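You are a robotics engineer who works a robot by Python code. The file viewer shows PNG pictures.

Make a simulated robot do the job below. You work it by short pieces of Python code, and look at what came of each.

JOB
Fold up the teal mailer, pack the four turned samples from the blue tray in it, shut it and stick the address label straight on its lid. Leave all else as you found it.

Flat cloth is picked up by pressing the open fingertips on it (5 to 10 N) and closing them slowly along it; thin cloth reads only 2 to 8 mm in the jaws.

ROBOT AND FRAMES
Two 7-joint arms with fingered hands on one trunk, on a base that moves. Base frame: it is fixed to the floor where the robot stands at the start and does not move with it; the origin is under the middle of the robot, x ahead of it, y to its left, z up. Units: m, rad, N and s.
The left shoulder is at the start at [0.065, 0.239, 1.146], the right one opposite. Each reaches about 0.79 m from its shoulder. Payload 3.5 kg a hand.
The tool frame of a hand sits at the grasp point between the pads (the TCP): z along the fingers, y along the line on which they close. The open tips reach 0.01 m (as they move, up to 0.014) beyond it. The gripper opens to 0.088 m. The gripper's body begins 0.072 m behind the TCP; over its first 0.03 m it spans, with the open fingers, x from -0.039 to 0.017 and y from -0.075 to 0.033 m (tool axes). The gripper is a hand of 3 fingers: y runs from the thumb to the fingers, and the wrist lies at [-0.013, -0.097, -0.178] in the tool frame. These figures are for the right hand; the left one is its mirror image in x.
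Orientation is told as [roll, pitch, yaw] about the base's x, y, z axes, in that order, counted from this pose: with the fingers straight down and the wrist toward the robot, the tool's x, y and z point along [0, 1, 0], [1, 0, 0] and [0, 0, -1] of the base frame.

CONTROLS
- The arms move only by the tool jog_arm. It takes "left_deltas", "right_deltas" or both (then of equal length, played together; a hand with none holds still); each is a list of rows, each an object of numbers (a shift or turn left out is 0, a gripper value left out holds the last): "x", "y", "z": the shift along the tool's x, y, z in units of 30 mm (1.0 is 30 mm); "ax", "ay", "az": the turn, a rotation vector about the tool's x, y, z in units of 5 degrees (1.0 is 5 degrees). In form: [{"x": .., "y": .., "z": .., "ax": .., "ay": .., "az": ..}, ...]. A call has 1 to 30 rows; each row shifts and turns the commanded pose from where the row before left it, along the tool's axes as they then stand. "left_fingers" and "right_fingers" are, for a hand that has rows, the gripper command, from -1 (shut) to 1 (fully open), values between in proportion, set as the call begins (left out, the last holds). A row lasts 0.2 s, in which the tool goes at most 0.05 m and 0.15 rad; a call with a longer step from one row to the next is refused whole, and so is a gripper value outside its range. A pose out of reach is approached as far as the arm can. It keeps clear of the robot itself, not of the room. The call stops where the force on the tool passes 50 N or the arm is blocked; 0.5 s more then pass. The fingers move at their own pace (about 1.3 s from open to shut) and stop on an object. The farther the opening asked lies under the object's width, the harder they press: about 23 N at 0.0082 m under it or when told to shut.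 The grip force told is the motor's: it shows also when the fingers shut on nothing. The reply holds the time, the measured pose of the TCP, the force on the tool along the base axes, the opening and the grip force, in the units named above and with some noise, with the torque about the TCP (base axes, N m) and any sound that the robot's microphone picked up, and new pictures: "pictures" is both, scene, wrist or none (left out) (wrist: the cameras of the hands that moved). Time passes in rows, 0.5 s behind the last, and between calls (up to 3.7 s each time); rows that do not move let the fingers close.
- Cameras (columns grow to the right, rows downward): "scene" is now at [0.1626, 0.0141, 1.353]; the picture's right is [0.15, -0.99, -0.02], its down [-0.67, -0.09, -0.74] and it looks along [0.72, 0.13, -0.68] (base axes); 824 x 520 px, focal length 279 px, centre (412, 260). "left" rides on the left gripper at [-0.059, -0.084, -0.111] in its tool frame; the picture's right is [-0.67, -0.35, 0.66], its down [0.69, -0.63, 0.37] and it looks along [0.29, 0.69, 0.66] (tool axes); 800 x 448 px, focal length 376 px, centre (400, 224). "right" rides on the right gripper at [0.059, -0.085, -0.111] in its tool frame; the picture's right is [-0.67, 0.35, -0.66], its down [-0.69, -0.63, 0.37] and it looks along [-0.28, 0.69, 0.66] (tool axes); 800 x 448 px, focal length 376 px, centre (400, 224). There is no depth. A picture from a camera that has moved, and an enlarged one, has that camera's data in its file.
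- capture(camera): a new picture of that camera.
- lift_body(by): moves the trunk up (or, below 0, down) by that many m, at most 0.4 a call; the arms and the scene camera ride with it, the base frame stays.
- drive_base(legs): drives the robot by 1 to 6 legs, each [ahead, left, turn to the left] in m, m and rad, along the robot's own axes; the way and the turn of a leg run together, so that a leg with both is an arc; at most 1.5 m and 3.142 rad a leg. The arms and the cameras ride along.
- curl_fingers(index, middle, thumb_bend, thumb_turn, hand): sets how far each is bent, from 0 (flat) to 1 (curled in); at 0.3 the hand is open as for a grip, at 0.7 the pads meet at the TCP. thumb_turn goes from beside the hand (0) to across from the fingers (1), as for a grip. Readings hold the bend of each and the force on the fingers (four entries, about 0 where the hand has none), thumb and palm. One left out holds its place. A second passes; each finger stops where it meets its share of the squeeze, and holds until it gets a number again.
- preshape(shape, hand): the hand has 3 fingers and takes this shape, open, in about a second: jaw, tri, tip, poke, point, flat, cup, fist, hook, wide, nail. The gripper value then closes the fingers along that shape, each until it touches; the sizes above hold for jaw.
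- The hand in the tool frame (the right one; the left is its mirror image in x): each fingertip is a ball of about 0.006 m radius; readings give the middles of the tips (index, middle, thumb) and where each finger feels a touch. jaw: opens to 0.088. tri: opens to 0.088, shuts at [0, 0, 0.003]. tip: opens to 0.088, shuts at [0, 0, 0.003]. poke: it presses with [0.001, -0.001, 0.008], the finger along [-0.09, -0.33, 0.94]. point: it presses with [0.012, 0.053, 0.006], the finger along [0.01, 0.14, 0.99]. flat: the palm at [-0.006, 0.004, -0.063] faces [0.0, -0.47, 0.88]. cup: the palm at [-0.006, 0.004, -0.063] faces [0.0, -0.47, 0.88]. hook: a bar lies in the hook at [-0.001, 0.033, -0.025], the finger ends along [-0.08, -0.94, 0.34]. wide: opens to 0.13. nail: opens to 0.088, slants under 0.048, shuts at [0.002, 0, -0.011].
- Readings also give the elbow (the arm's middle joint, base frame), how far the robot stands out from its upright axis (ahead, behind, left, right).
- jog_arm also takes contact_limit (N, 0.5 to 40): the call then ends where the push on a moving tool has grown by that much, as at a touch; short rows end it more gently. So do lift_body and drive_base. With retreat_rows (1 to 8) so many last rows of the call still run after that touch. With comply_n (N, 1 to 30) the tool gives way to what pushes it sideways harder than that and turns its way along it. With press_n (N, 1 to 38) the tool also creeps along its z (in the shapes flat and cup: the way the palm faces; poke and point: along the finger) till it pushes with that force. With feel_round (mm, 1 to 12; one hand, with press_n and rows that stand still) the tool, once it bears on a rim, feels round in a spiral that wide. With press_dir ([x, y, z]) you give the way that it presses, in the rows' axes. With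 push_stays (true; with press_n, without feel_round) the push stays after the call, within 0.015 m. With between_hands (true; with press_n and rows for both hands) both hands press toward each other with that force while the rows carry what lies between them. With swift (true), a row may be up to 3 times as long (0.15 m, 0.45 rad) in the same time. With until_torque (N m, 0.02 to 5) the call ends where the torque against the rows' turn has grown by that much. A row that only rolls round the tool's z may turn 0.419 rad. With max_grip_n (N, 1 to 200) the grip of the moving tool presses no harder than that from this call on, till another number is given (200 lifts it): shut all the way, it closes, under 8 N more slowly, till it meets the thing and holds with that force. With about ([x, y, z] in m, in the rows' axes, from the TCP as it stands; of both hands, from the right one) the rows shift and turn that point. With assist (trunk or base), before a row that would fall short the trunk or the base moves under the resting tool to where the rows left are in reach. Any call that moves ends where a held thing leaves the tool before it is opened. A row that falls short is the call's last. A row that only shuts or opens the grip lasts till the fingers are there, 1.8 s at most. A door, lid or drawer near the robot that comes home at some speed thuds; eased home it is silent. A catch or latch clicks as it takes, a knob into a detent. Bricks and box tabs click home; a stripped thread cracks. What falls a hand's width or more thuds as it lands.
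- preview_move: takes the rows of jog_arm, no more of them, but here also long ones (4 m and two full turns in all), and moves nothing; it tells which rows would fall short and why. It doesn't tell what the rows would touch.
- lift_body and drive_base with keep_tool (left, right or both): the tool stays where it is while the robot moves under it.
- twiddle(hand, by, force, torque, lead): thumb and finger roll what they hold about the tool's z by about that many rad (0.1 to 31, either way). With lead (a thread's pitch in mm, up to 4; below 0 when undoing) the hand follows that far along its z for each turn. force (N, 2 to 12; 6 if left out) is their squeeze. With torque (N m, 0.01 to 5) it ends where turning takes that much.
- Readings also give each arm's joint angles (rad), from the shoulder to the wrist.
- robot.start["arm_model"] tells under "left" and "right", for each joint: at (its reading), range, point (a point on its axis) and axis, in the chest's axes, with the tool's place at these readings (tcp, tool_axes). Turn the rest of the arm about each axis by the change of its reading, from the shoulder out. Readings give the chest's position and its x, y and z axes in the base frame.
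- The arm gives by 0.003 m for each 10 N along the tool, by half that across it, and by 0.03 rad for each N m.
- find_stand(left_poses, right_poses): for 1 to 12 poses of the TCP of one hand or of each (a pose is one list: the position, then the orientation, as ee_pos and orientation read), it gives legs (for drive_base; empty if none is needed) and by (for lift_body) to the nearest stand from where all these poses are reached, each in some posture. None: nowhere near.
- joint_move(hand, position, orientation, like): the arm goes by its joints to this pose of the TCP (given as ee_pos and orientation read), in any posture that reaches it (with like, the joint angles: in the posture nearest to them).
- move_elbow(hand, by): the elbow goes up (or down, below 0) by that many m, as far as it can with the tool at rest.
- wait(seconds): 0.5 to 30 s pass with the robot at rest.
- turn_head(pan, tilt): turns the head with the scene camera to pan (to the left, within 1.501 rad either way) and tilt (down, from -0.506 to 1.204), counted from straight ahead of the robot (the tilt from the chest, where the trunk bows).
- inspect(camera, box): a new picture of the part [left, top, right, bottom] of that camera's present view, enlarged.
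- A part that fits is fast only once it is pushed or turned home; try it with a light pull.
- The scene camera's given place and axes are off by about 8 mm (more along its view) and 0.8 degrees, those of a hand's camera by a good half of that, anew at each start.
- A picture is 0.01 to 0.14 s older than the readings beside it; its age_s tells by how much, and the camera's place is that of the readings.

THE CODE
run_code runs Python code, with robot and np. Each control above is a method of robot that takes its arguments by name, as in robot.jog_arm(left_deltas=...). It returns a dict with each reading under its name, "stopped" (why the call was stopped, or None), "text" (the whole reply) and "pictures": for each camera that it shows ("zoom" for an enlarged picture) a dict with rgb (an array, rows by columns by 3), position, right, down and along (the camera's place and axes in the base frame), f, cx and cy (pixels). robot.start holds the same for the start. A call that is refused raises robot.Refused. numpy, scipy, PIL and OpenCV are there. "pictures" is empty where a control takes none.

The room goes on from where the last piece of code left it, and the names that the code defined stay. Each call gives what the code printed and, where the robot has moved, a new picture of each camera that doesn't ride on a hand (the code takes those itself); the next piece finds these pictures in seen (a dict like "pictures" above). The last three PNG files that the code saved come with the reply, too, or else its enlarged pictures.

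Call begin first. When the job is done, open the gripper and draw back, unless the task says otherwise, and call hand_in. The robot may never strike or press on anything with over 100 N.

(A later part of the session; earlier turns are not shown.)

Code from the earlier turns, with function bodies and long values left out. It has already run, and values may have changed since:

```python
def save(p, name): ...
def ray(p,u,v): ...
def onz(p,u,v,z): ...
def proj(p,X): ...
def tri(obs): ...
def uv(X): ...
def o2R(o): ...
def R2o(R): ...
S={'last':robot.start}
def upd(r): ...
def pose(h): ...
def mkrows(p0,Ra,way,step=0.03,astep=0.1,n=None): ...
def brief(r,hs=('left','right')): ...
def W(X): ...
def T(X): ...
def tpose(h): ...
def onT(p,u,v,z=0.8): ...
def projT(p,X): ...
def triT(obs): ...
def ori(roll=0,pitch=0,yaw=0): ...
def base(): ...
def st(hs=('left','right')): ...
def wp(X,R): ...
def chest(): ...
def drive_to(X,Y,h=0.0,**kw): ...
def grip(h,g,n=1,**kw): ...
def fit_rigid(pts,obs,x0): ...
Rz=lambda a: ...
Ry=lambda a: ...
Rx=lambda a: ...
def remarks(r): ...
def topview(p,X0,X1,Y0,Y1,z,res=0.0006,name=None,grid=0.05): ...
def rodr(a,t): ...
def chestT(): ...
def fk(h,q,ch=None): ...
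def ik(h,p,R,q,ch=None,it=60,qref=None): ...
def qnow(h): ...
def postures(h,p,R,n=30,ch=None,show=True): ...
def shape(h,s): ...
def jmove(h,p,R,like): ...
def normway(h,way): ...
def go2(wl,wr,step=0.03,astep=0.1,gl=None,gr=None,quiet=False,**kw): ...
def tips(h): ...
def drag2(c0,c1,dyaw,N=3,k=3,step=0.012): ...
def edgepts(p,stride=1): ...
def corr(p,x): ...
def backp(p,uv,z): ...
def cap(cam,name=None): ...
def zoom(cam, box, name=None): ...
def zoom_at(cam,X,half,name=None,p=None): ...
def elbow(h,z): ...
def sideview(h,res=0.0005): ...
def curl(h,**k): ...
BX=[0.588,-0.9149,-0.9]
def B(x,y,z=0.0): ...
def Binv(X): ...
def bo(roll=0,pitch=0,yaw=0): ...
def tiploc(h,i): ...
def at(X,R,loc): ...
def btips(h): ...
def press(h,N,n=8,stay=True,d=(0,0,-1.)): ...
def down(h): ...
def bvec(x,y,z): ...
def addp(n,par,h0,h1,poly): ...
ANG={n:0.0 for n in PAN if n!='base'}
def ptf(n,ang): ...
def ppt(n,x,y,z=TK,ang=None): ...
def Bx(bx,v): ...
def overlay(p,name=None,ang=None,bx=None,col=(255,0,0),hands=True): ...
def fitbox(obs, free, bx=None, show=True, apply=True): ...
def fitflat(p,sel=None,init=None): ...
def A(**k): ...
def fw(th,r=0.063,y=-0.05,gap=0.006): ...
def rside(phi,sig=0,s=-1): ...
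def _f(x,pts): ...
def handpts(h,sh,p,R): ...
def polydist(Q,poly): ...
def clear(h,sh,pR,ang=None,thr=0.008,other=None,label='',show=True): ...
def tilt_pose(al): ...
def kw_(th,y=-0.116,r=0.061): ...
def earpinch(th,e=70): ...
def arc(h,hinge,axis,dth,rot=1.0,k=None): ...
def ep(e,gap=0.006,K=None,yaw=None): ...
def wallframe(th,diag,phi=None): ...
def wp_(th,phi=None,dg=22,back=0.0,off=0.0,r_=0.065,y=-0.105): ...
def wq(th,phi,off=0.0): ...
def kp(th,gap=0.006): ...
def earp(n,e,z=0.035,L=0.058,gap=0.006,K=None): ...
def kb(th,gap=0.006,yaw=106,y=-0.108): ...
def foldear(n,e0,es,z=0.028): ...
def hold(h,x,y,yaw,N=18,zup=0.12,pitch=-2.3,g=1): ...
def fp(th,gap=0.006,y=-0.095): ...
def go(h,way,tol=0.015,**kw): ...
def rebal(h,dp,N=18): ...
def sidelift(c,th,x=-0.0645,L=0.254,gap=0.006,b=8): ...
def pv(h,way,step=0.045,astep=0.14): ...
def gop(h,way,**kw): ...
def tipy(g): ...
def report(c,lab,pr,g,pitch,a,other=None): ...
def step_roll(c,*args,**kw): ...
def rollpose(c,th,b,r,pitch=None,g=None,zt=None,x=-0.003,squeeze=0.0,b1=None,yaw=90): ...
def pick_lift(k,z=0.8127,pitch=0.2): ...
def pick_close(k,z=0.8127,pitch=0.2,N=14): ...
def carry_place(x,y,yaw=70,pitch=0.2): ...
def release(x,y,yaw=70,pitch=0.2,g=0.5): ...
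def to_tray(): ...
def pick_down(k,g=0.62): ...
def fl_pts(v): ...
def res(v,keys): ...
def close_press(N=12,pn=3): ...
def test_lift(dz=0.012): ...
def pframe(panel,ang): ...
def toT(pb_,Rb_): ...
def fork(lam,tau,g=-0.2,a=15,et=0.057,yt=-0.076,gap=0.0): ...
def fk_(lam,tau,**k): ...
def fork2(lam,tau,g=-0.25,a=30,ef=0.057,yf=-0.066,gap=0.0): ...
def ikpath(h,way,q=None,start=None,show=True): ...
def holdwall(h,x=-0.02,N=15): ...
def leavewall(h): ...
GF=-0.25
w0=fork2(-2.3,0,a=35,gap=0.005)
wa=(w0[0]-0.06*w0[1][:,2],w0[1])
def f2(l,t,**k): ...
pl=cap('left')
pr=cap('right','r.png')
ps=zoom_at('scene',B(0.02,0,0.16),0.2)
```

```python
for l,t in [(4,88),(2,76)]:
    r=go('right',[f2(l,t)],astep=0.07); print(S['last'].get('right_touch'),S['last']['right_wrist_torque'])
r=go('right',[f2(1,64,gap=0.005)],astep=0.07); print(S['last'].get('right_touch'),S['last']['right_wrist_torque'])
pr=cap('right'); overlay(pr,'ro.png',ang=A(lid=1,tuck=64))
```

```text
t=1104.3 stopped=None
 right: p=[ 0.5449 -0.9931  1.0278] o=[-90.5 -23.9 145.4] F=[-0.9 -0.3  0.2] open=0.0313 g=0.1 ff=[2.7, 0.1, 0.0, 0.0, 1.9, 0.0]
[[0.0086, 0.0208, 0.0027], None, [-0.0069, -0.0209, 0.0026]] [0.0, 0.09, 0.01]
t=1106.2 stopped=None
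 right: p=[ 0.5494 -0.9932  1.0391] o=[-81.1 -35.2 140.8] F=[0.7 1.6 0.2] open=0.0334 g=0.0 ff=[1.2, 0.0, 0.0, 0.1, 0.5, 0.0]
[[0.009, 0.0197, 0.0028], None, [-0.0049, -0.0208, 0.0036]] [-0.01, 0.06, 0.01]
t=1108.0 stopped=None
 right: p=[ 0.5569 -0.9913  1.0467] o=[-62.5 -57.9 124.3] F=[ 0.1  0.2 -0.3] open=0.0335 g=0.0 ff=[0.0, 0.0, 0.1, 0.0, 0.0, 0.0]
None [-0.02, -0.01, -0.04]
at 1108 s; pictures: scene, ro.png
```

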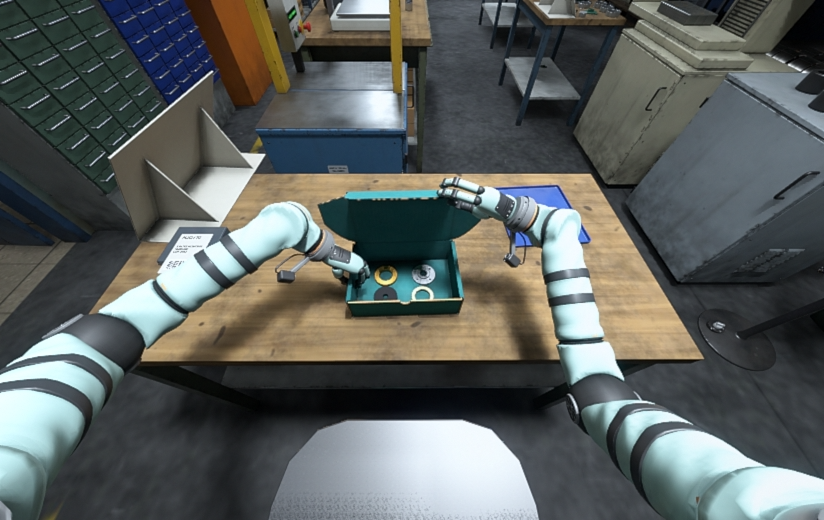

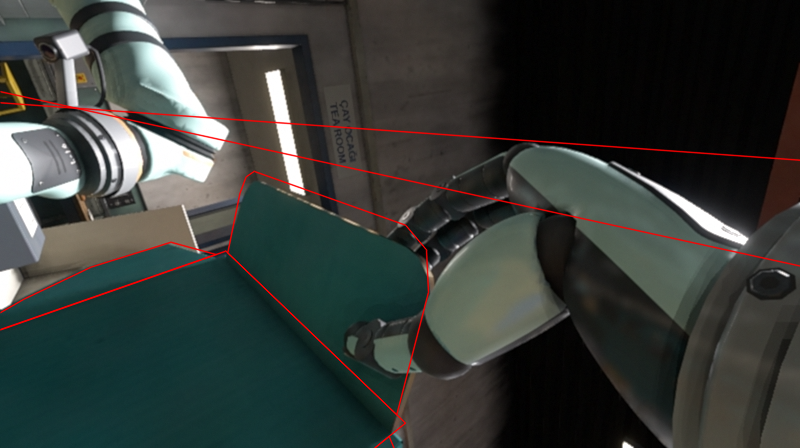

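```python
w=f2(1,62,gap=0.005)
r=go('right',[(w[0]-0.07*w[1][:,2],w[1])],step=0.012)
ANG.update(lid=0,tuck=61)
pr=cap('right'); overlay(pr,'ro.png')
YC=0.1085
def lidframe(lam):
    ang=A(lid=lam); o,M=pframe('lid',ang)
    return o+M@np.array([0.151,0,0.00135]),M     # origin at hinge mid-thickness; coords (s,y,n)
def cupR(sg,b=40,c=48,roll=0):
    # in lid coords (s,y,n): closing axis from thumb to fingers
    yv=np.array([0,-sg*np.cos(np.radians(c)),-np.sin(np.radians(c))])
    into=np.array([0,-sg*np.sin(np.radians(c)),np.cos(np.radians(c))])
    zv=np.cos(np.radians(b))*np.array([-1.,0,0])+np.sin(np.radians(b))*into
    R=np.column_stack([np.cross(yv,zv),yv,zv])
    return R@Rx(roll)
def thumb_on_flap(h,lam,dl,s,d,g=0.1,b=40,c=48,gap=0.0,lamR=None):
    sg=1 if h=='left' else -1
    o,M=lidframe(lam); r_=np.radians(dl)
    dv=np.array([0,sg*np.cos(r_),np.sin(r_)]); out=np.array([0,sg*np.sin(r_),-np.cos(r_)])
    tp=np.array([s,sg*YC,0])+d*dv+(0.0074+gap)*out
    MR=M if lamR is None else lidframe(lamR)[1]
    R=MR@cupR(sg,b,c); thb=np.array([0,-tipy(g),0.002])
    return toT(o+M@tp-R@thb,R)
def lam_of(dl,s=0.07,L=0.052):
    Mq=np.interp(dl,[0,35,60,95],[0,0.16,0.14,0.10]); return max(0,np.degrees(Mq/L*np.cos(np.radians(dl))*s/0.45))
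dseq=[0,10,20,30,45,60,75,85,93]
for b in (40,55):
  print('b',b)
  way=[]
  for dl in dseq:
    lam=lam_of(dl); w=thumb_on_flap('right',lam,dl,0.072,0.05,g=-0.3,b=b,c=30,lamR=lam*0.5); way.append(w)
    print(dl,round(lam),end=''); clear('right',-0.3,w,A(lid=lam,dR=dl),thr=0.005)
  ikpath('right',way[:1]+way[3:4]+way[-1:])
```

```text
t=1109.7 stopped=None
 right: p=[ 0.5217 -1.0476  1.0693] o=[-59.8 -58.6 122.2] F=[-0.6 -1.  -0.7] open=0.0336 g=0.1 ff=[0.0, 0.0, 0.0, 0.1, 0.0, 0.0]
b 40
0 0 right dR/thb1:4 dR/thb2:-0
10 8 right dR/thb2:-0
20 15 right lid/idx2:5 dR/idx2:3 dR/thb2:-1
30 20 right lid/idx1:0 lid/idx2:-1 dR/idx1:-0 dR/idx2:-5 dR/mid2:4 dR/thb2:-1
45 18 right lid/idx0:2 lid/idx1:-7 lid/idx2:-2 lid/mid1:-2 lid/mid2:-4 dR/idx0:2 dR/idx1:-7 dR/idx2:-3 dR/mid1:-2 dR/mid2:-7 dR/thb2:-1
60 12 right lid/idx0:-8 lid/idx1:-8 lid/mid1:-7 lid/mid2:-4 dR/idx0:-2 dR/idx1:-1 dR/mid1:0 dR/mid2:1 dR/thb2:-1
75 5 right lid/idx0:-8 lid/idx1:0 lid/mid0:0 lid/mid1:-8 lid/mid2:2 lid/palm:-1 dR/idx0:2 dR/thb2:-2 dR/palm:-1
85 2 right lid/idx0:-7 lid/idx1:4 lid/mid0:-3 lid/mid1:-8 lid/palm:-7 dR/thb1:5 dR/thb2:-2 dR/palm:-7
93 0 right lid/idx0:-8 lid/mid0:-5 lid/mid1:-8 lid/palm:-11 tuck/palm:4 dR/thb1:4 dR/thb2:-2 dR/palm:-11
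   [ 1.25  0.22  0.62  0.4   1.38 -2.25 -0.04] err 0.0143 margin 0.37 elbow [ 0.38 -1.17  1.12]
   [ 0.86  0.38 -0.08  1.09  2.01 -2.05  0.12] err 0.0000 margin 0.57 elbow [ 0.32 -1.22  1.03]
   [ 0.95  0.34 -0.18  0.99  2.09 -2.06  0.27] err 0.0000 margin 0.74 elbow [ 0.34 -1.2   1.04]
b 55
0 0 right dR/thb2:-0
10 8 right dR/thb2:-0
20 15 right dR/idx2:4 dR/thb2:-1
30 20 right lid/idx1:2 lid/idx2:-0 lid/mid2:4 dR/idx1:2 dR/idx2:-4 dR/mid2:2 dR/thb2:-1
45 18 right lid/idx1:-6 lid/idx2:-4 lid/mid1:-3 lid/mid2:-5 dR/idx1:-6 dR/idx2:-5 dR/mid1:-3 dR/mid2:-6 dR/thb2:-1
60 12 right lid/idx0:-4 lid/idx1:-8 lid/mid1:-6 lid/mid2:-4 dR/idx0:-2 dR/idx1:-3 dR/mid1:-0 dR/mid2:2 dR/thb2:-1
75 5 right lid/idx0:-8 lid/idx1:-5 lid/mid0:3 lid/mid1:-8 lid/mid2:3 dR/idx0:3 dR/thb2:-2
85 2 right lid/idx0:-8 lid/idx1:-2 lid/mid0:-0 lid/mid1:-6 dR/thb2:-2
93 0 right lid/idx0:-7 lid/idx1:-0 lid/mid0:-2 lid/mid1:-7 lid/palm:3 dR/thb2:-2 dR/palm:3
   [ 1.29  0.31  0.98  0.12  1.06 -2.19 -0.05] err 0.0571 margin 0.08 elbow [ 0.38 -1.2   1.13]
   [ 1.    0.26  0.2   0.71  2.04 -2.35  0.22] err 0.0311 margin 0.08 elbow [ 0.35 -1.19  1.05]
   [ 1.07  0.25  0.    0.6   2.17 -2.26  0.31] err 0.0000 margin 0.57 elbow [ 0.36 -1.18  1.07]
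at 1110 s; pictures: scene, ro.png
```

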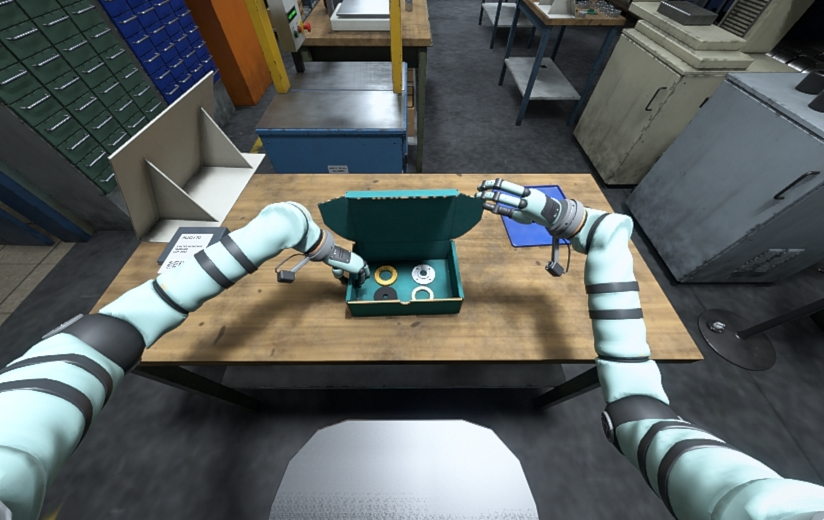

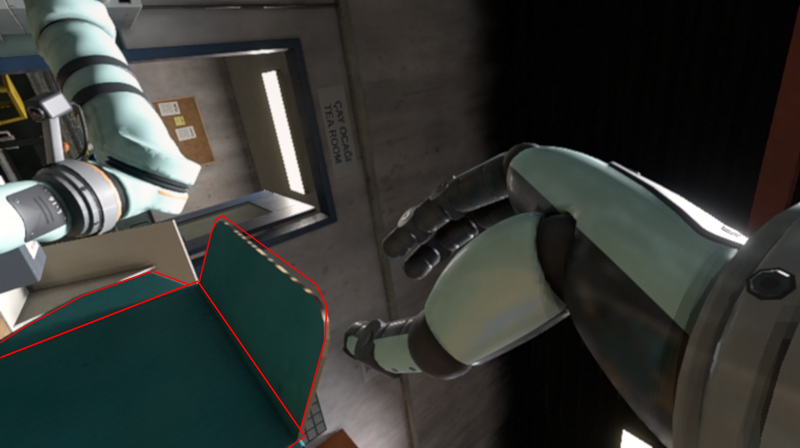

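```python
def sideR(h,down=25,fwd=0):
    sg=1 if h=='left' else -1
    zv=np.array([0,-sg*np.cos(np.radians(down)),-np.sin(np.radians(down))]); yv=np.array([1.,0,0])
    return Rz(sg*fwd)@np.column_stack([np.cross(yv,zv),yv,zv])
def finger_on_flap(h,lam,dl,s,d,g=0.8,down=25,fwd=0,gap=0.0):
    sg=1 if h=='left' else -1
    o,M=lidframe(lam); r_=np.radians(dl)
    dv=np.array([0,sg*np.cos(r_),np.sin(r_)]); out=np.array([0,sg*np.sin(r_),-np.cos(r_)])
    tp=np.array([s,sg*YC,0])+d*dv+(0.0074+gap)*out
    R=sideR(h,down,fwd); tl=np.array([sg*-0.005,tipy(g),0.0025])
    return toT(o+M@tp-R@tl,R)
way=[]
for dl in dseq:
    lam=lam_of(dl,0.08,0.052); w=finger_on_flap('right',lam,dl,0.083,0.05,down=15,fwd=dl*0.2); way.append(w)
    print(dl,round(lam),w[0].round(3),end=''); clear('right',0.8,w,A(lid=lam,dR=dl),thr=0.006)
w0=finger_on_flap('right',0,0,0.083,0.05,down=15,gap=0.012); wa=(w0[0]-0.05*w0[1][:,2],w0[1])
ikpath('right',[wa,w0]+way[3:4]+way[-1:]); print(pv('right',[wa,w0]+way))
```

```text
0 0 [ 0.557 -1.074  0.955] right dR/idx0:5 dR/idx1:-7 dR/idx2:-5 dR/mid1:4 dR/mid2:0
10 9 [ 0.535 -1.073  0.954] right dR/idx1:-4 dR/idx2:-3 dR/mid1:4 dR/mid2:-2
20 17 [ 0.516 -1.07   0.948] right dR/idx1:-2 dR/idx2:-1 dR/mid1:5 dR/mid2:-3
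30 23 [ 0.499 -1.066  0.941] right dR/idx1:-1 dR/idx2:-1 dR/mid1:6 dR/mid2:-4
45 21 [ 0.491 -1.057  0.939] right dR/idx1:0 dR/idx2:-1 dR/mid2:-3
60 14 [ 0.491 -1.046  0.943] right dR/idx1:2 dR/idx2:-2 dR/mid2:-0
75 6 [ 0.495 -1.032  0.95 ] right dR/idx1:3 dR/idx2:-2 dR/mid2:1
85 2 [ 0.498 -1.022  0.953] right dR/idx1:4 dR/idx2:-1 dR/mid2:1
93 0 [ 0.5   -1.014  0.955] right dR/idx1:5 dR/idx2:-1 dR/mid2:2
   [ 0.37  0.45  0.11  1.52  1.91 -1.23  0.63] err 0.0000 margin 0.51 elbow [ 0.19 -1.28  0.95]
   [ 0.36  0.36  0.06  1.56  1.78 -1.15  0.64] err 0.0000 margin 0.76 elbow [ 0.19 -1.25  0.94]
   [ 0.09  0.29  0.05  1.88  1.59 -1.05  0.73] err 0.0000 margin 0.63 elbow [ 0.11 -1.24  0.91]
   [ 0.02  0.09 -0.08  2.06  1.02 -0.9   1.02] err 0.0000 margin 0.45 elbow [ 0.08 -1.18  0.9 ]
True
at 1110 s; pictures: scene
```

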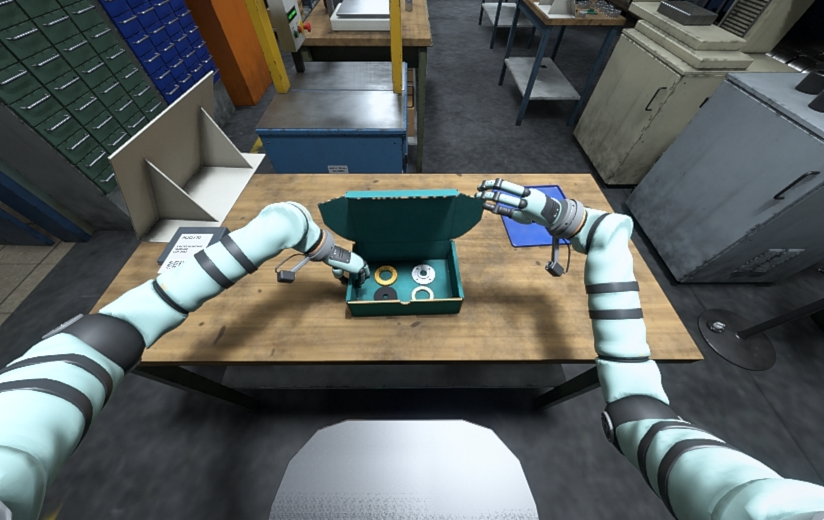

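```python
GD=0.4
def fd(h,dl,lam=None,gap=0,s=0.083,d=0.05):
    lam=lam_of(dl,0.08,0.052) if lam is None else lam
    return finger_on_flap(h,lam,dl,s,d,g=GD,down=22,fwd=-10+dl*0.15,gap=gap)
w0=fd('right',0,gap=0.012); wa=(w0[0]-0.05*w0[1][:,2],w0[1])
p,R=tpose('right')
gop('right',[(np.array([0.50,-1.14,1.05]),R),(wa[0]+np.array([0,-0.02,0.03]),wa[1]),wa],grip=GD,quiet=True)
r=go('right',[w0],step=0.01,contact_limit=3)
for dl in (0,10,20,30,45):
    r=go('right',[fd('right',dl)],step=0.007,quiet=dl<20)
pr=cap('right','r.png'); overlay(pr,'ro.png',ang=A(lid=lam_of(45,0.08,0.052),dR=45))
ps=zoom_at('scene',B(0.02,0,0.16),0.24); overlay(ps,'so.png',ang=A(lid=lam_of(45,0.08,0.052),dR=45))
```

```text
t=1118.3 stopped=None
 right: p=[ 0.5778 -1.08    0.9555] o=[68.2  0.1 10.2] F=[-0.6  0.7  0.3] open=0.0612 g=0.0 ff=[0.0, 0.1, 0.1, 0.1, 0.0, 0.0]
t=1121.6 stopped=None
 right: p=[ 0.5252 -1.0782  0.9495] o=[68.4  0.2  7.7] F=[ 0.8 -0.   0.4] open=0.0606 g=0.1 ff=[0.7, 0.3, 0.0, 0.0, 0.1, 0.0]
t=1122.7 stopped=None
 right: p=[ 0.5081 -1.0763  0.9404] o=[67.8 -0.3  5.9] F=[ 1.2 -1.7 -0.7] open=0.062 g=0.1 ff=[1.0, 0.2, 0.1, 0.0, 0.0, 0.0]
t=1123.6 stopped=None
 right: p=[ 0.5014 -1.0661  0.9393] o=[67.9  0.2  3.5] F=[ 1.5 -1.3  1.1] open=0.0616 g=0.0 ff=[1.0, 0.3, 0.0, 0.0, 0.1, 0.1]
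at 1124 s; pictures: scene, r.png, ro.png, so.png
```

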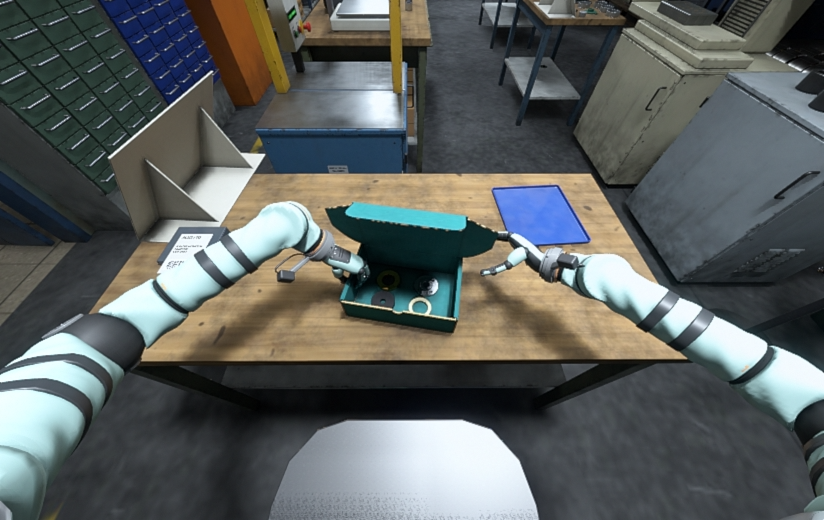

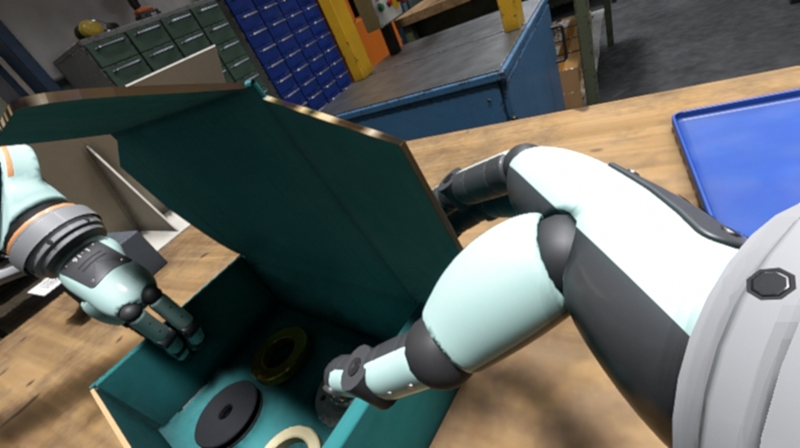

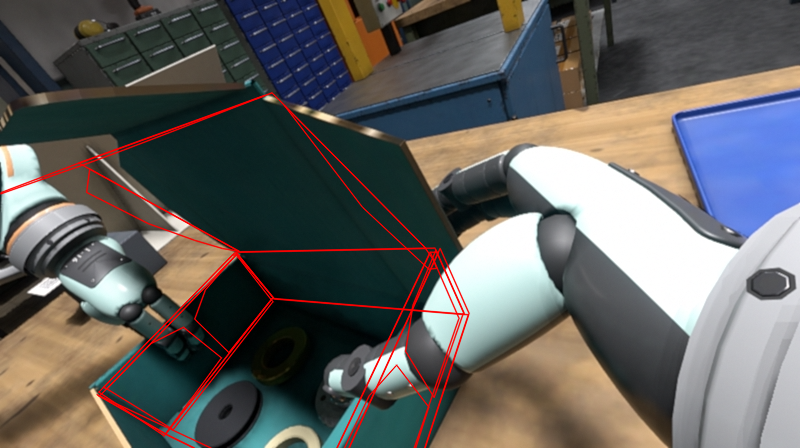

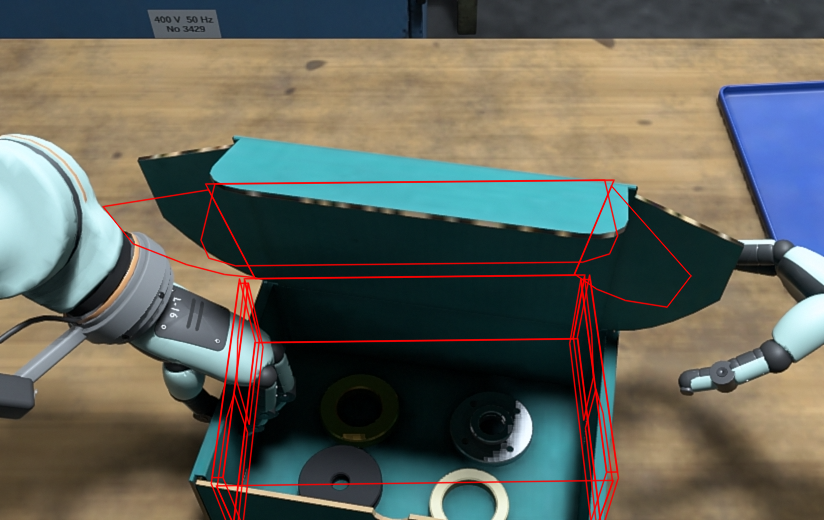

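```python
p,R=tpose('right')
r=go('right',[(p+np.array([0.025,0,0.008]),R),(p+np.array([0.03,-0.06,0.03]),R)],step=0.012,quiet=True)
leavewall('left')
gop('left',[(np.array([0.43,-0.70,0.97]),ori(0,0,-50))],quiet=True)
pb=zoom_at('scene',B(0.0,0,0.14),0.25,'z.png')
```

```text
at 1131 s; pictures: scene, z.png
```

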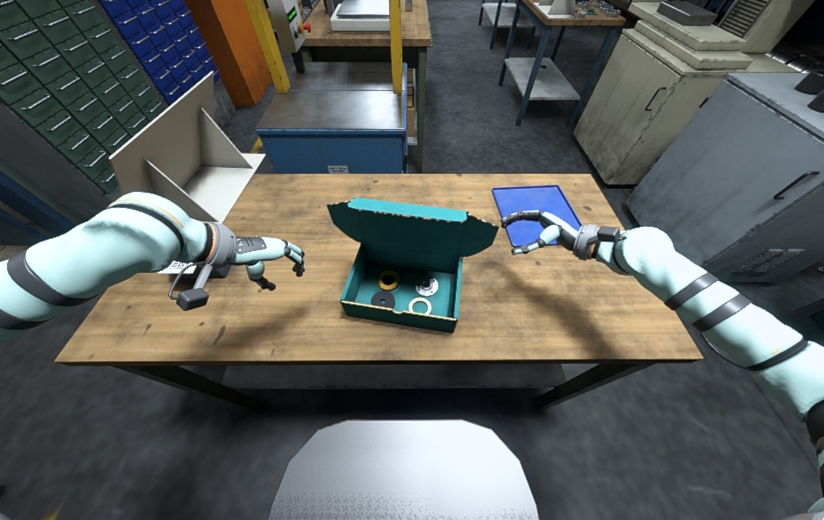

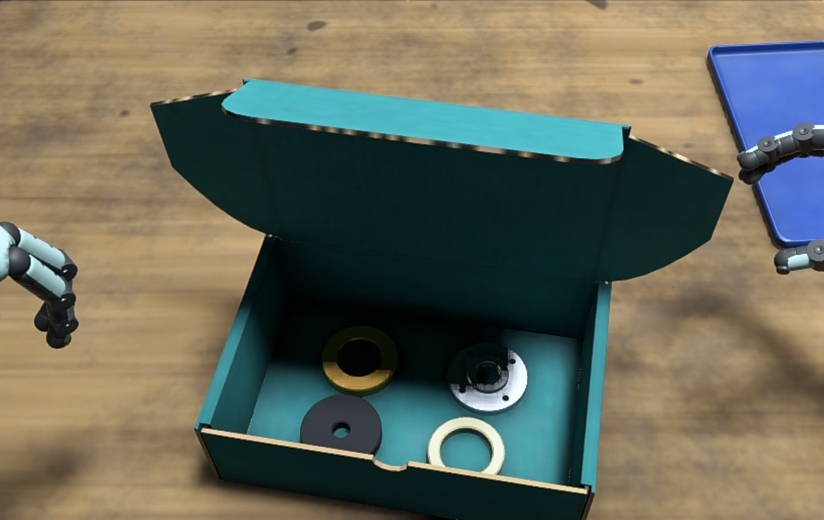

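```python
obs=[(pb,'base',-0.0775,0.121,218,478),(pb,'F',-0.1512,0.1175,199,430),(pb,'F',-0.1512,-0.1175,591,491),
 (pb,'lid',0.3035,0.11,245,80),(pb,'lid',0.3035,-0.11,629,127),(pb,'dL',0.275,0.174,151,104),(pb,'dR',0.275,-0.174,732,179),(pb,'dL',0.218,0.174,173,167),(pb,'dR',0.218,-0.174,711,239),(pb,'K',0.151,0.1175,268,235),(pb,'K',0.151,-0.1175,607,283),
 (pb,'tuck',0.371,0.085,250,118),(pb,'tuck',0.371,-0.085,590,161)]
BX[2]=-9
fitbox(obs,['pose','lid','tuck','dR'])
overlay(pb,'o.png',hands=False)
def holdfront(h,y,N=20,yaw=0):
    R=bo(0,2.5,yaw); p=B(-0.0765,y,0.048)
    gop(h,[(p+np.array([-0.02,0,0.10]),R),(p+np.array([0,0,0.06]),R)],grip=-0.3,quiet=True)
    go(h,[(p,R)],step=0.012,quiet=True)
    r=robot.jog_arm(**{h+'_deltas':[{}]*5,h+'_fingers':-1,'max_grip_n':N}); upd(r); st([h]); print(btips(h))
for lam,dl in [(8,0),(24,35),(5,93)]:
    clear('left',-0.9,(B(-0.0765,-0.02,0.048),bo(0,2.5,0)),A(lid=lam,dR=dl),thr=0.015,other=(GD,fd('right',dl,lam)))
print(pv('left',[(B(-0.0965,-0.02,0.148),bo(0,2.5,0)),(B(-0.0765,-0.02,0.048),bo(0,2.5,0))]))
```

```text
box [  0.4929  -0.9134 -10.1457] {'lid': np.float64(4.8), 'tuck': np.float64(59.0), 'dR': np.float64(3.9)} res [ 3  1  3  3 -2  2 -1  1  2 -1 -1 -1  4  1  0 -3  1 -1  5  0 -2 -4 -3  1 -6 -1]
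 left F/idx1:11 F/idx2:4 F/mid1:14 F/mid2:4 F/thb0:9 F/thb1:3 F/thb2:-2
 left F/idx1:11 F/idx2:4 F/mid1:14 F/mid2:4 F/thb0:9 F/thb1:3 F/thb2:-2
 left F/idx1:11 F/idx2:4 F/mid1:14 F/mid2:4 F/thb0:9 F/thb1:3 F/thb2:-2
True
at 1131 s; pictures: scene, o.png
```

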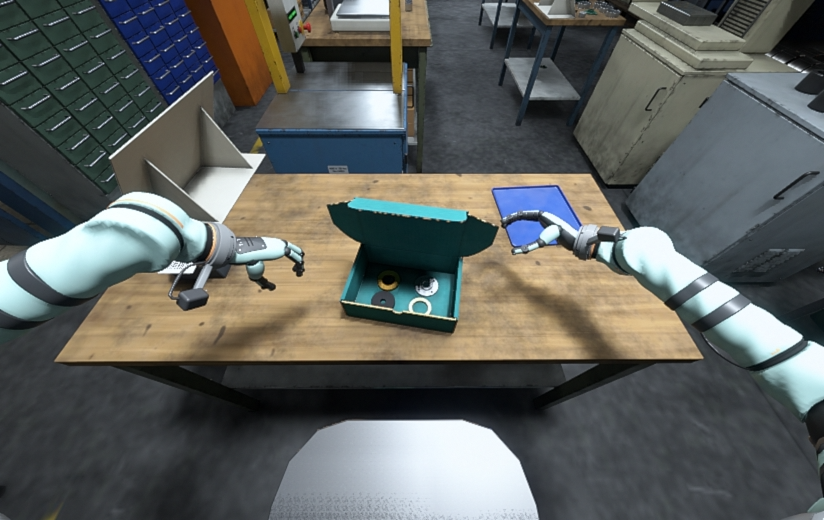

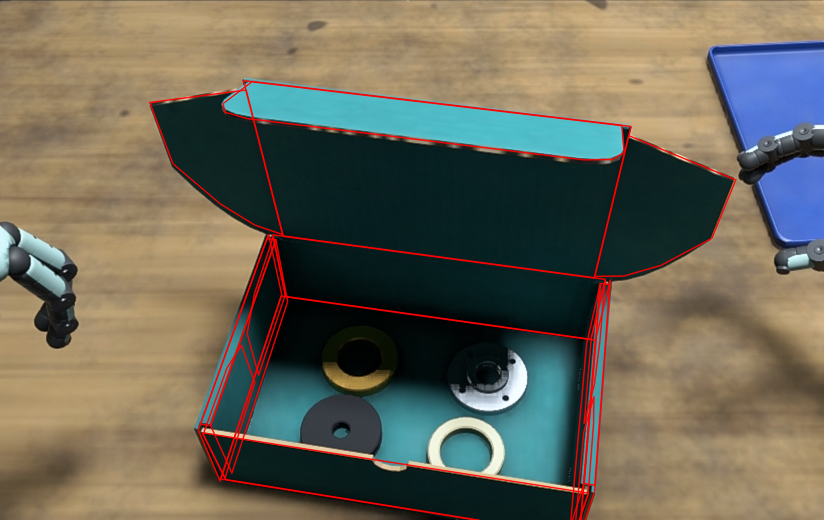

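```python
holdfront('left',-0.025)
def lam2(dl): return float(np.interp(dl,[0,10,20,30,45,60,75,85,95],[5,10,15,18,17,13,9,8,7]))
def fd(h,dl,lam=None,gap=0,s=0.073,d=0.049):
    lam=lam2(dl) if lam is None else lam
    return finger_on_flap(h,lam,dl,s,d,g=GD,down=22,fwd=-10+dl*0.15,gap=gap)
w0=fd('right',3,gap=0.012); wa=(w0[0]-0.04*w0[1][:,2],w0[1])
gop('right',[wa],grip=GD,quiet=True)
r=go('right',[w0],step=0.01,contact_limit=3)
for dl in (3,10,20,30,45):
    r=go('right',[fd('right',dl)],step=0.007,quiet=dl<20)
st(['left'])
pr=cap('right'); overlay(pr,'ro.png',ang=A(lid=lam2(45),dR=45))
ps=zoom_at('scene',B(0.02,0,0.16),0.24); overlay(ps,'so.png',ang=A(lid=lam2(45),dR=45))
```

```text
t=1138.1 stopped=None
 left: p=[ 0.4115 -0.9244  0.8495] o=[ -0.1   2.3 -10. ] F=[ 0.2 -0.5  0.4] open=0.0003 g=19.8 ff=[12.7, 6.3, 0.0, 0.0, 18.6, 0.1]
[[-0.0769 -0.0305  0.0453]
 [-0.0755 -0.0157  0.0456]
 [-0.0855 -0.0259  0.0461]]
t=1140.8 stopped=None
 right: p=[ 0.5161 -1.088   0.9466] o=[68.  -0.3 -0.9] F=[-0.3  0.4 -0.7] open=0.0615 g=0.0 ff=[0.1, 0.1, 0.1, 0.0, 0.1, 0.0]
t=1144.0 stopped=None
 right: p=[ 0.478  -1.0785  0.9414] o=[68.  -0.2 -3.2] F=[ 1.3 -0.5  0.9] open=0.0631 g=0.0 ff=[1.4, 1.0, 0.0, 0.0, 0.1, 0.1]
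t=1144.9 stopped=None
 right: p=[ 0.4668 -1.0741  0.9362] o=[67.7  0.  -5. ] F=[ 2.  -0.7  2. ] open=0.0608 g=0.0 ff=[1.3, 1.5, 0.0, 0.0, 0.1, 0.1]
t=1145.8 stopped=None
 right: p=[ 0.4579 -1.0653  0.9324] o=[68.   0.  -6.7] F=[ 1.1 -2.4  0.9] open=0.0614 g=0.0 ff=[2.3, 0.5, 0.2, 0.0, 0.0, 0.0]
t=1145.8 stopped=None
 left: p=[ 0.4113 -0.9245  0.8494] o=[ -0.1   2.3 -10.1] F=[-2.1  2.3  0.6] open=0.0003 g=19.9 ff=[11.1, 5.8, 0.0, 0.0, 19.1, 0.0]
at 1146 s; pictures: scene, ro.png, so.png
```

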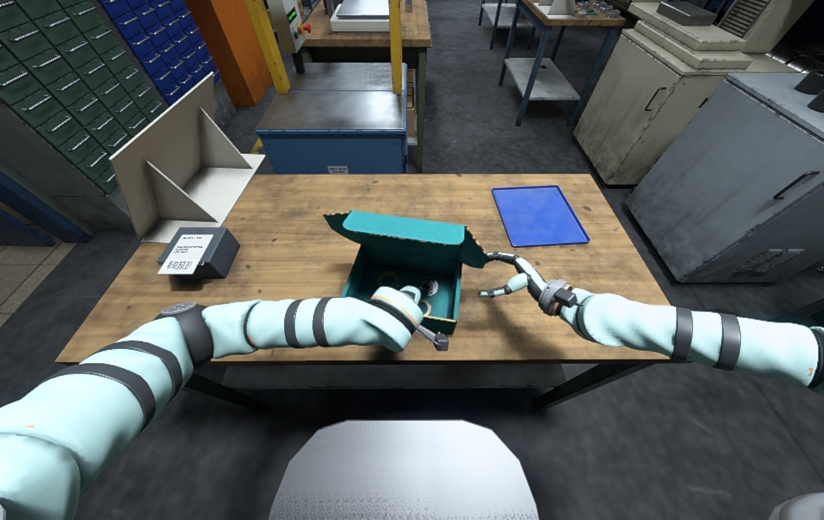

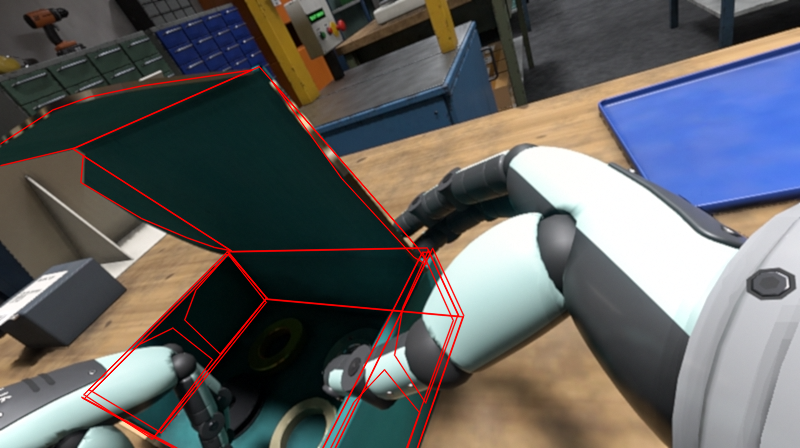

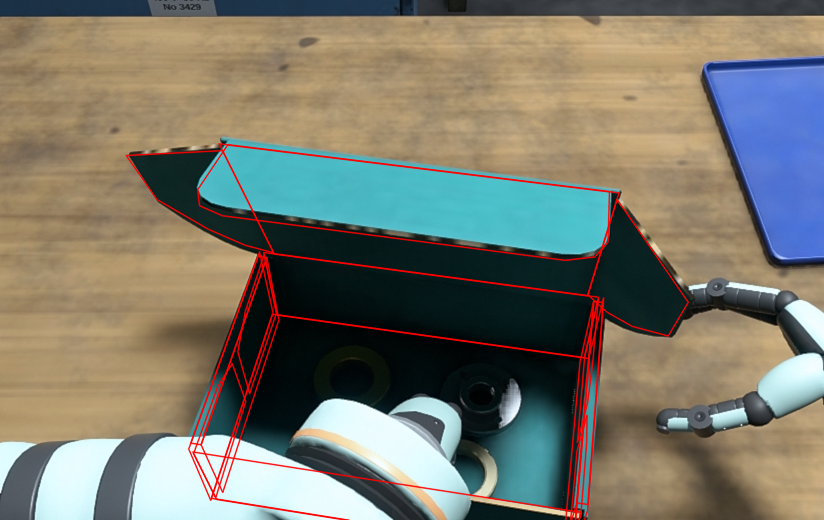

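```python
for dl,lam in [(60,15),(75,13),(85,12),(92,12)]:
    r=go('right',[fd('right',dl,lam)],step=0.007)
st(['left'])
pr=cap('right'); overlay(pr,'ro.png',ang=A(lid=12,dR=92))
ps=zoom_at('scene',B(0.02,0,0.16),0.24); overlay(ps,'so.png',ang=A(lid=12,dR=92))
z=zoom_at('scene',B(0.03,-0.11,0.14),0.10,'z.png')
```

```text
t=1146.8 stopped=None
 right: p=[ 0.4535 -1.0528  0.9341] o=[68.2  0.5 -9.2] F=[ 1.6 -2.   0.3] open=0.0613 g=0.1 ff=[2.3, 0.1, 0.1, 0.1, 0.1, 0.1]
t=1147.6 stopped=None
 right: p=[ 0.4513 -1.0393  0.9323] o=[ 68.1   0.1 -11.5] F=[ 0.6 -2.1  0.3] open=0.0619 g=0.1 ff=[2.3, 0.1, 0.0, 0.0, 0.0, 0.0]
t=1148.5 stopped=None
 right: p=[ 0.4522 -1.0315  0.9341] o=[ 67.7  -0.1 -12.7] F=[ 1.4 -1.5  0.2] open=0.061 g=0.1 ff=[1.8, 0.1, 0.0, 0.0, 0.0, 0.1]
t=1149.4 stopped=None
 right: p=[ 0.4503 -1.0214  0.9341] o=[ 68.    0.1 -13.8] F=[-0.6 -2.2 -0.2] open=0.0606 g=0.1 ff=[2.0, 0.0, 0.0, 0.1, 0.1, 0.0]
t=1149.4 stopped=None
 left: p=[ 0.4121 -0.924   0.8476] o=[ -0.1   2.2 -10. ] F=[0.5 3.  0.2] open=0.0003 g=19.7 ff=[12.9, 5.9, 0.0, 0.0, 18.8, 0.0]
at 1149 s; pictures: scene, ro.png, so.png, z.png
```

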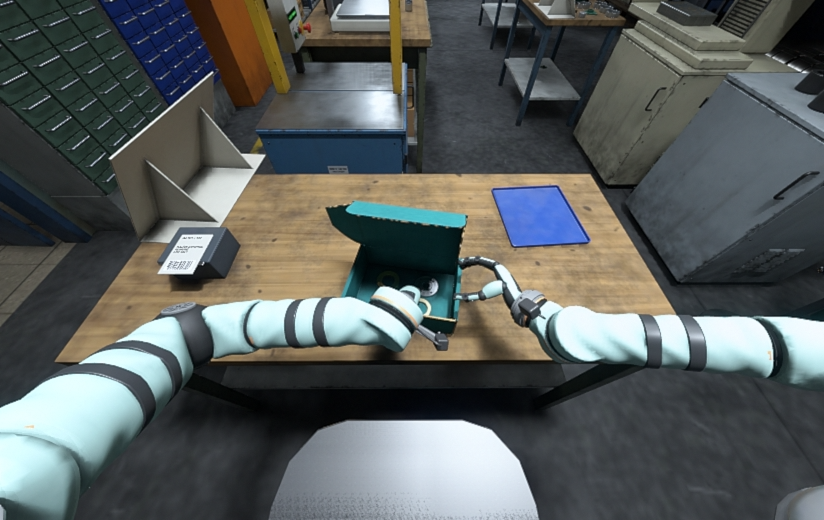

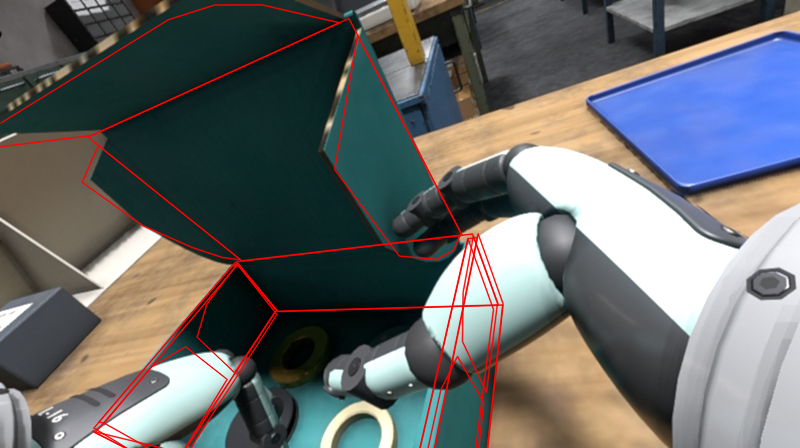

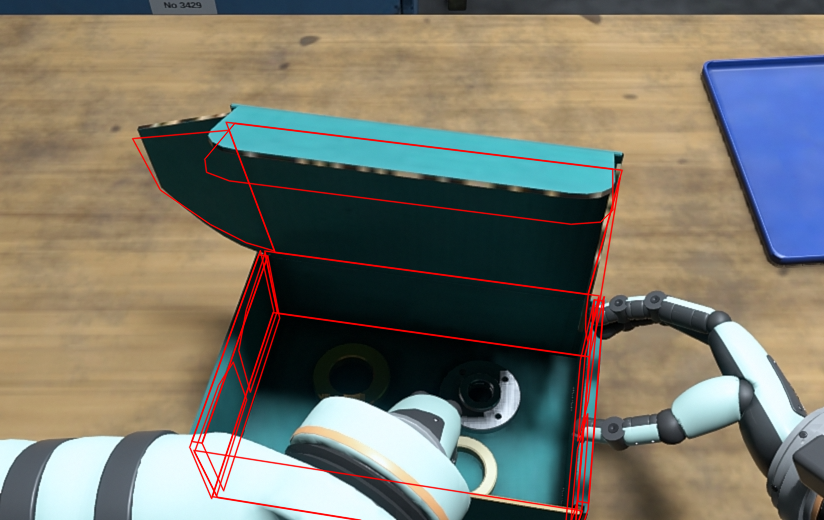

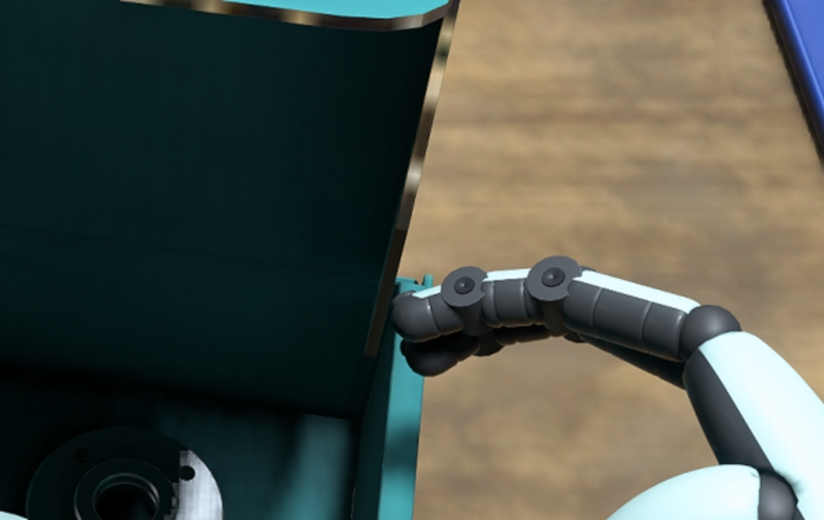

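```python
for dl,lam,gap in [(75,9,0),(60,7,0.002),(50,7,0.006)]:
    r=go('right',[fd('right',dl,lam,gap=gap)],step=0.007,quiet=True)
p,R=tpose('right')
r=go('right',[(p+bvec(0.005,-0.04,0.0),R)],step=0.012)
ANG.update(lid=6,dR=57)
pr=cap('right'); overlay(pr,'ro.png')
Rs=Rz(BX[2])@sideR('right',45,0)
wS=(B(0.02,-0.121-0.0095,0.05),Rs)
clear('right',GD,wS,ANG,thr=0.02,other=(-0.9,tpose('left')))
def rot_about(w,c,deg): 
    Q=Rz(deg); return (c+Q@(w[0]-c),Q@w[1])
cP=tpose('left')[0].copy()
print(pv('right',[(wS[0]+bvec(0,-0.03,0.01),Rs),wS,rot_about(wS,cP,12)]))
```

```text
t=1153.7 stopped=None
 right: p=[ 0.4696 -1.1087  0.9413] o=[67.8  0.2 -7.8] F=[-1.   0.7  0.1] open=0.0623 g=0.1 ff=[0.1, 0.1, 0.0, 0.0, 0.0, 0.0]
 right K/idx1:18 K/idx2:16 K/mid2:20 eFR/thb1:12 eFR/thb2:5 eKR/idx0:19 eKR/idx1:5 eKR/idx2:0 eKR/mid1:18 eKR/mid2:10 eKR/thb2:17 dR/idx0:17 dR/idx1:16 dR/idx2:19 oR/idx0:16 oR/idx1:1 oR/idx2:-3 oR/mid1:14 oR/mid2:6 oR/thb1:9 oR/thb2:1 sR/idx0:16 sR/idx1:9 sR/idx2:11 sR/thb1:13 sR/thb2:15 iR/idx1:8 iR/idx2:3 iR/mid2:13 iR/thb1:15 iR/thb2:8
True
at 1154 s; pictures: scene, ro.png
```

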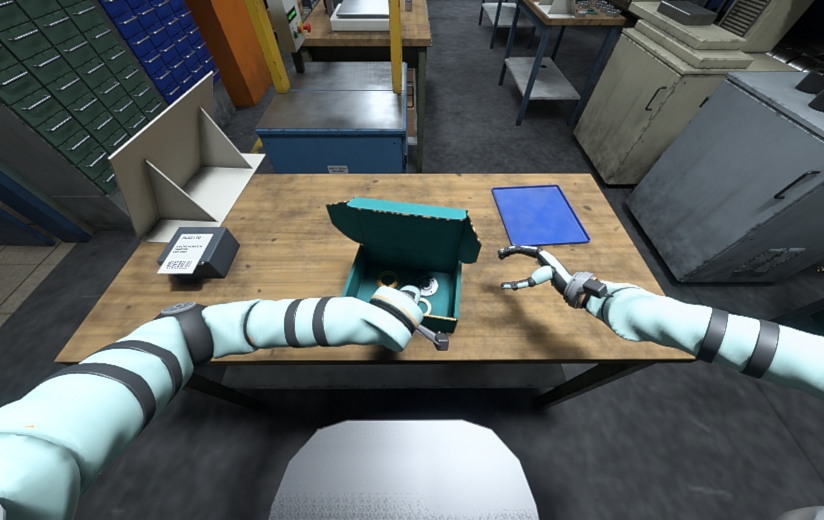

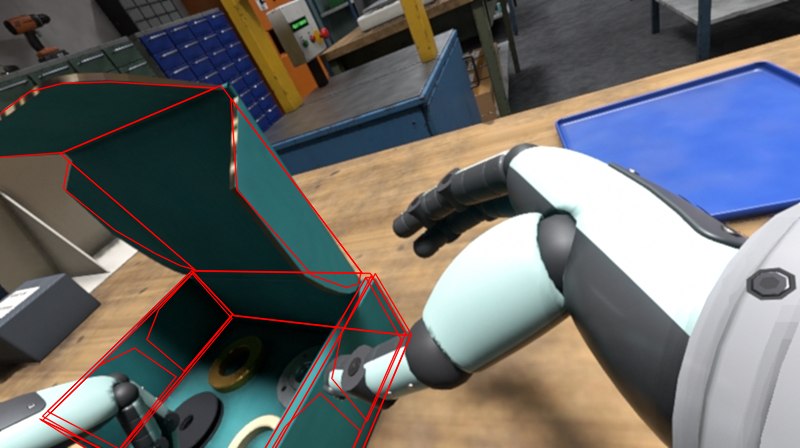

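```python
wS=(B(0.018,-0.121-0.0125,0.045),Rs)
gop('right',[(wS[0]+bvec(0,-0.04,0.015),Rs),wS],step=0.015,quiet=True)
wL=tpose('left')
r=go2([rot_about(wL,cP,a) for a in (3,6,9,10.3)],[rot_about(wS,cP,a) for a in (3,6,9,10.5)],step=0.006,astep=0.04)
c=np.array([BX[0],BX[1],0])-cP; c=Rz(10.2)@c+cP; BX[0],BX[1],BX[2]=c[0],c[1],BX[2]+10.2
p,R=tpose('right')
gop('right',[(p+np.array([-0.0,-0.05,0.02]),R),(np.array([0.47,-1.16,0.96]),ori(0,0,30))],quiet=True)
leavewall('left')
gop('left',[(np.array([0.42,-0.78,0.96]),ori(0,0,-20)),(np.array([0.46,-0.66,0.97]),ori(0,0,-40))],quiet=True)
pb=zoom_at('scene',B(0.0,0,0.14),0.25,'z.png'); overlay(pb,'o.png',hands=False)
```

```text
t=1157.7 stopped=None
 left: p=[ 0.4112 -0.9256  0.8485] o=[0.1 2.4 0.2] F=[ 0.6 -0.4  0.5] open=0.0003 g=19.9 ff=[12.4, 6.4, 0.1, 0.0, 18.4, 0.1]
 right: p=[ 0.5077 -1.0319  0.8467] o=[44.6  0.3  0.5] F=[ 0.3 -2.3  0.2] open=0.0623 g=0.1 ff=[1.8, 0.0, 0.0, 0.0, 0.0, 0.1]
PREVIEW right right hand would fall short: row 8, 9 (row 8: joint 3, 5 at its end (1 is at the shoulder); short by 0.01 m and 0.07 rad; another posture of the arm reaches the last pose; with assist the robot looks for a place from which the rows are in reach)
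right fingertips at the last pose, as now bent (base frame): [[1.17, -0.42, 0.955], [1.185, -0.423, 0.956], [1.158, -0.493, 0.956]]
Traceback (most recent call last):
  File "code169", line 7, in <module>
    gop('right',[(p+np.array([-0.0,-0.05,0.02]),R),(np.array([0.47,-1.16,0.96]),ori(0,0,30))],quiet=True)
    ~~~^^^^^^^^^^^^^^^^^^^^^^^^^^^^^^^^^^^^^^^^^^^^^^^^^^^^^^^^^^^^^^^^^^^^^^^^^^^^^^^^^^^^^^^^^^^^^^^^^^
  File "code101", line 9, in gop
    if not pv(h,way): raise RuntimeError('not reachable')
                      ^^^^^^^^^^^^^^^^^^^^^^^^^^^^^^^^^^^
RuntimeError: not reachable
at 1158 s; pictures: scene
```

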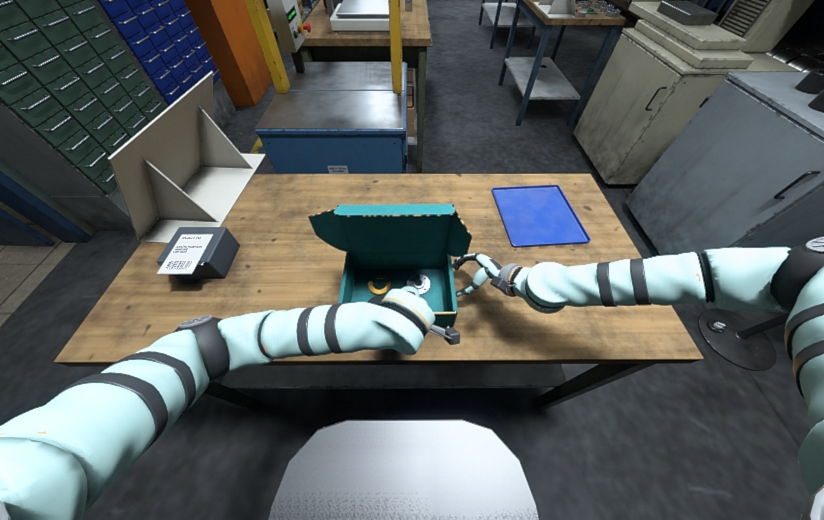

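```python
print(qnow('right')); chest()
p,R=tpose('right')
gop('right',[(p+np.array([-0.0,-0.05,0.02]),R)],quiet=True)
elbow('right',1.03); print(qnow('right')); chest()
gop('right',[(np.array([0.48,-1.16,0.94]),ori(10,0,20))],quiet=True)
leavewall('left')
gop('left',[(np.array([0.42,-0.78,0.96]),ori(0,0,-20)),(np.array([0.46,-0.66,0.97]),ori(0,0,-40))],quiet=True)
print(qnow('right'),qnow('left')); chest()
pb=zoom_at('scene',B(0.0,0,0.14),0.25,'z.png'); overlay(pb,'o.png',hands=False)
```

```text
[ 1.162  1.049 -1.768  1.834  2.585  0.401 -0.333]
chest [ 0.0359 -0.9144  1.2032] bow 4.9 travel [-0.279, 0.175] base [ 0.0401 -0.9152 -0.004 ] out [0.531, 0.26, 0.345, 0.52] elbows [ 0.296  -0.6294  0.9902] [ 0.3039 -1.3588  1.1523]
   >> right hand out of reach, approached as far as the arm can: row 1
right elbow [ 0.2629 -1.3941  1.1567] [ 1.019  1.208 -1.571  1.869  2.779  0.229 -0.534]
[ 1.019  1.208 -1.571  1.869  2.779  0.229 -0.534]
chest [ 0.0357 -0.9142  1.2027] bow 4.9 travel [-0.279, 0.175] base [ 0.0401 -0.9152 -0.004 ] out [0.53, 0.26, 0.345, 0.555] elbows [ 0.2992 -0.6277  0.9917] [ 0.2629 -1.3941  1.1567]
PREVIEW right right hand would fall short: row 5 (row 5: joint 3, 5 at its end (1 is at the shoulder); short by 0.01 m and 0.07 rad; another posture of the arm reaches the last pose; with assist the robot looks for a place from which the rows are in reach)
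right fingertips at the last pose, as now bent (base frame): [[1.183, -0.413, 0.937], [1.198, -0.418, 0.936], [1.159, -0.483, 0.938]]
Traceback (most recent call last):
  File "code170", line 5, in <module>
    gop('right',[(np.array([0.48,-1.16,0.94]),ori(10,0,20))],quiet=True)
    ~~~^^^^^^^^^^^^^^^^^^^^^^^^^^^^^^^^^^^^^^^^^^^^^^^^^^^^^^^^^^^^^^^^^
  File "code101", line 9, in gop
    if not pv(h,way): raise RuntimeError('not reachable')
                      ^^^^^^^^^^^^^^^^^^^^^^^^^^^^^^^^^^^
RuntimeError: not reachable
at 1159 s; pictures: scene
```

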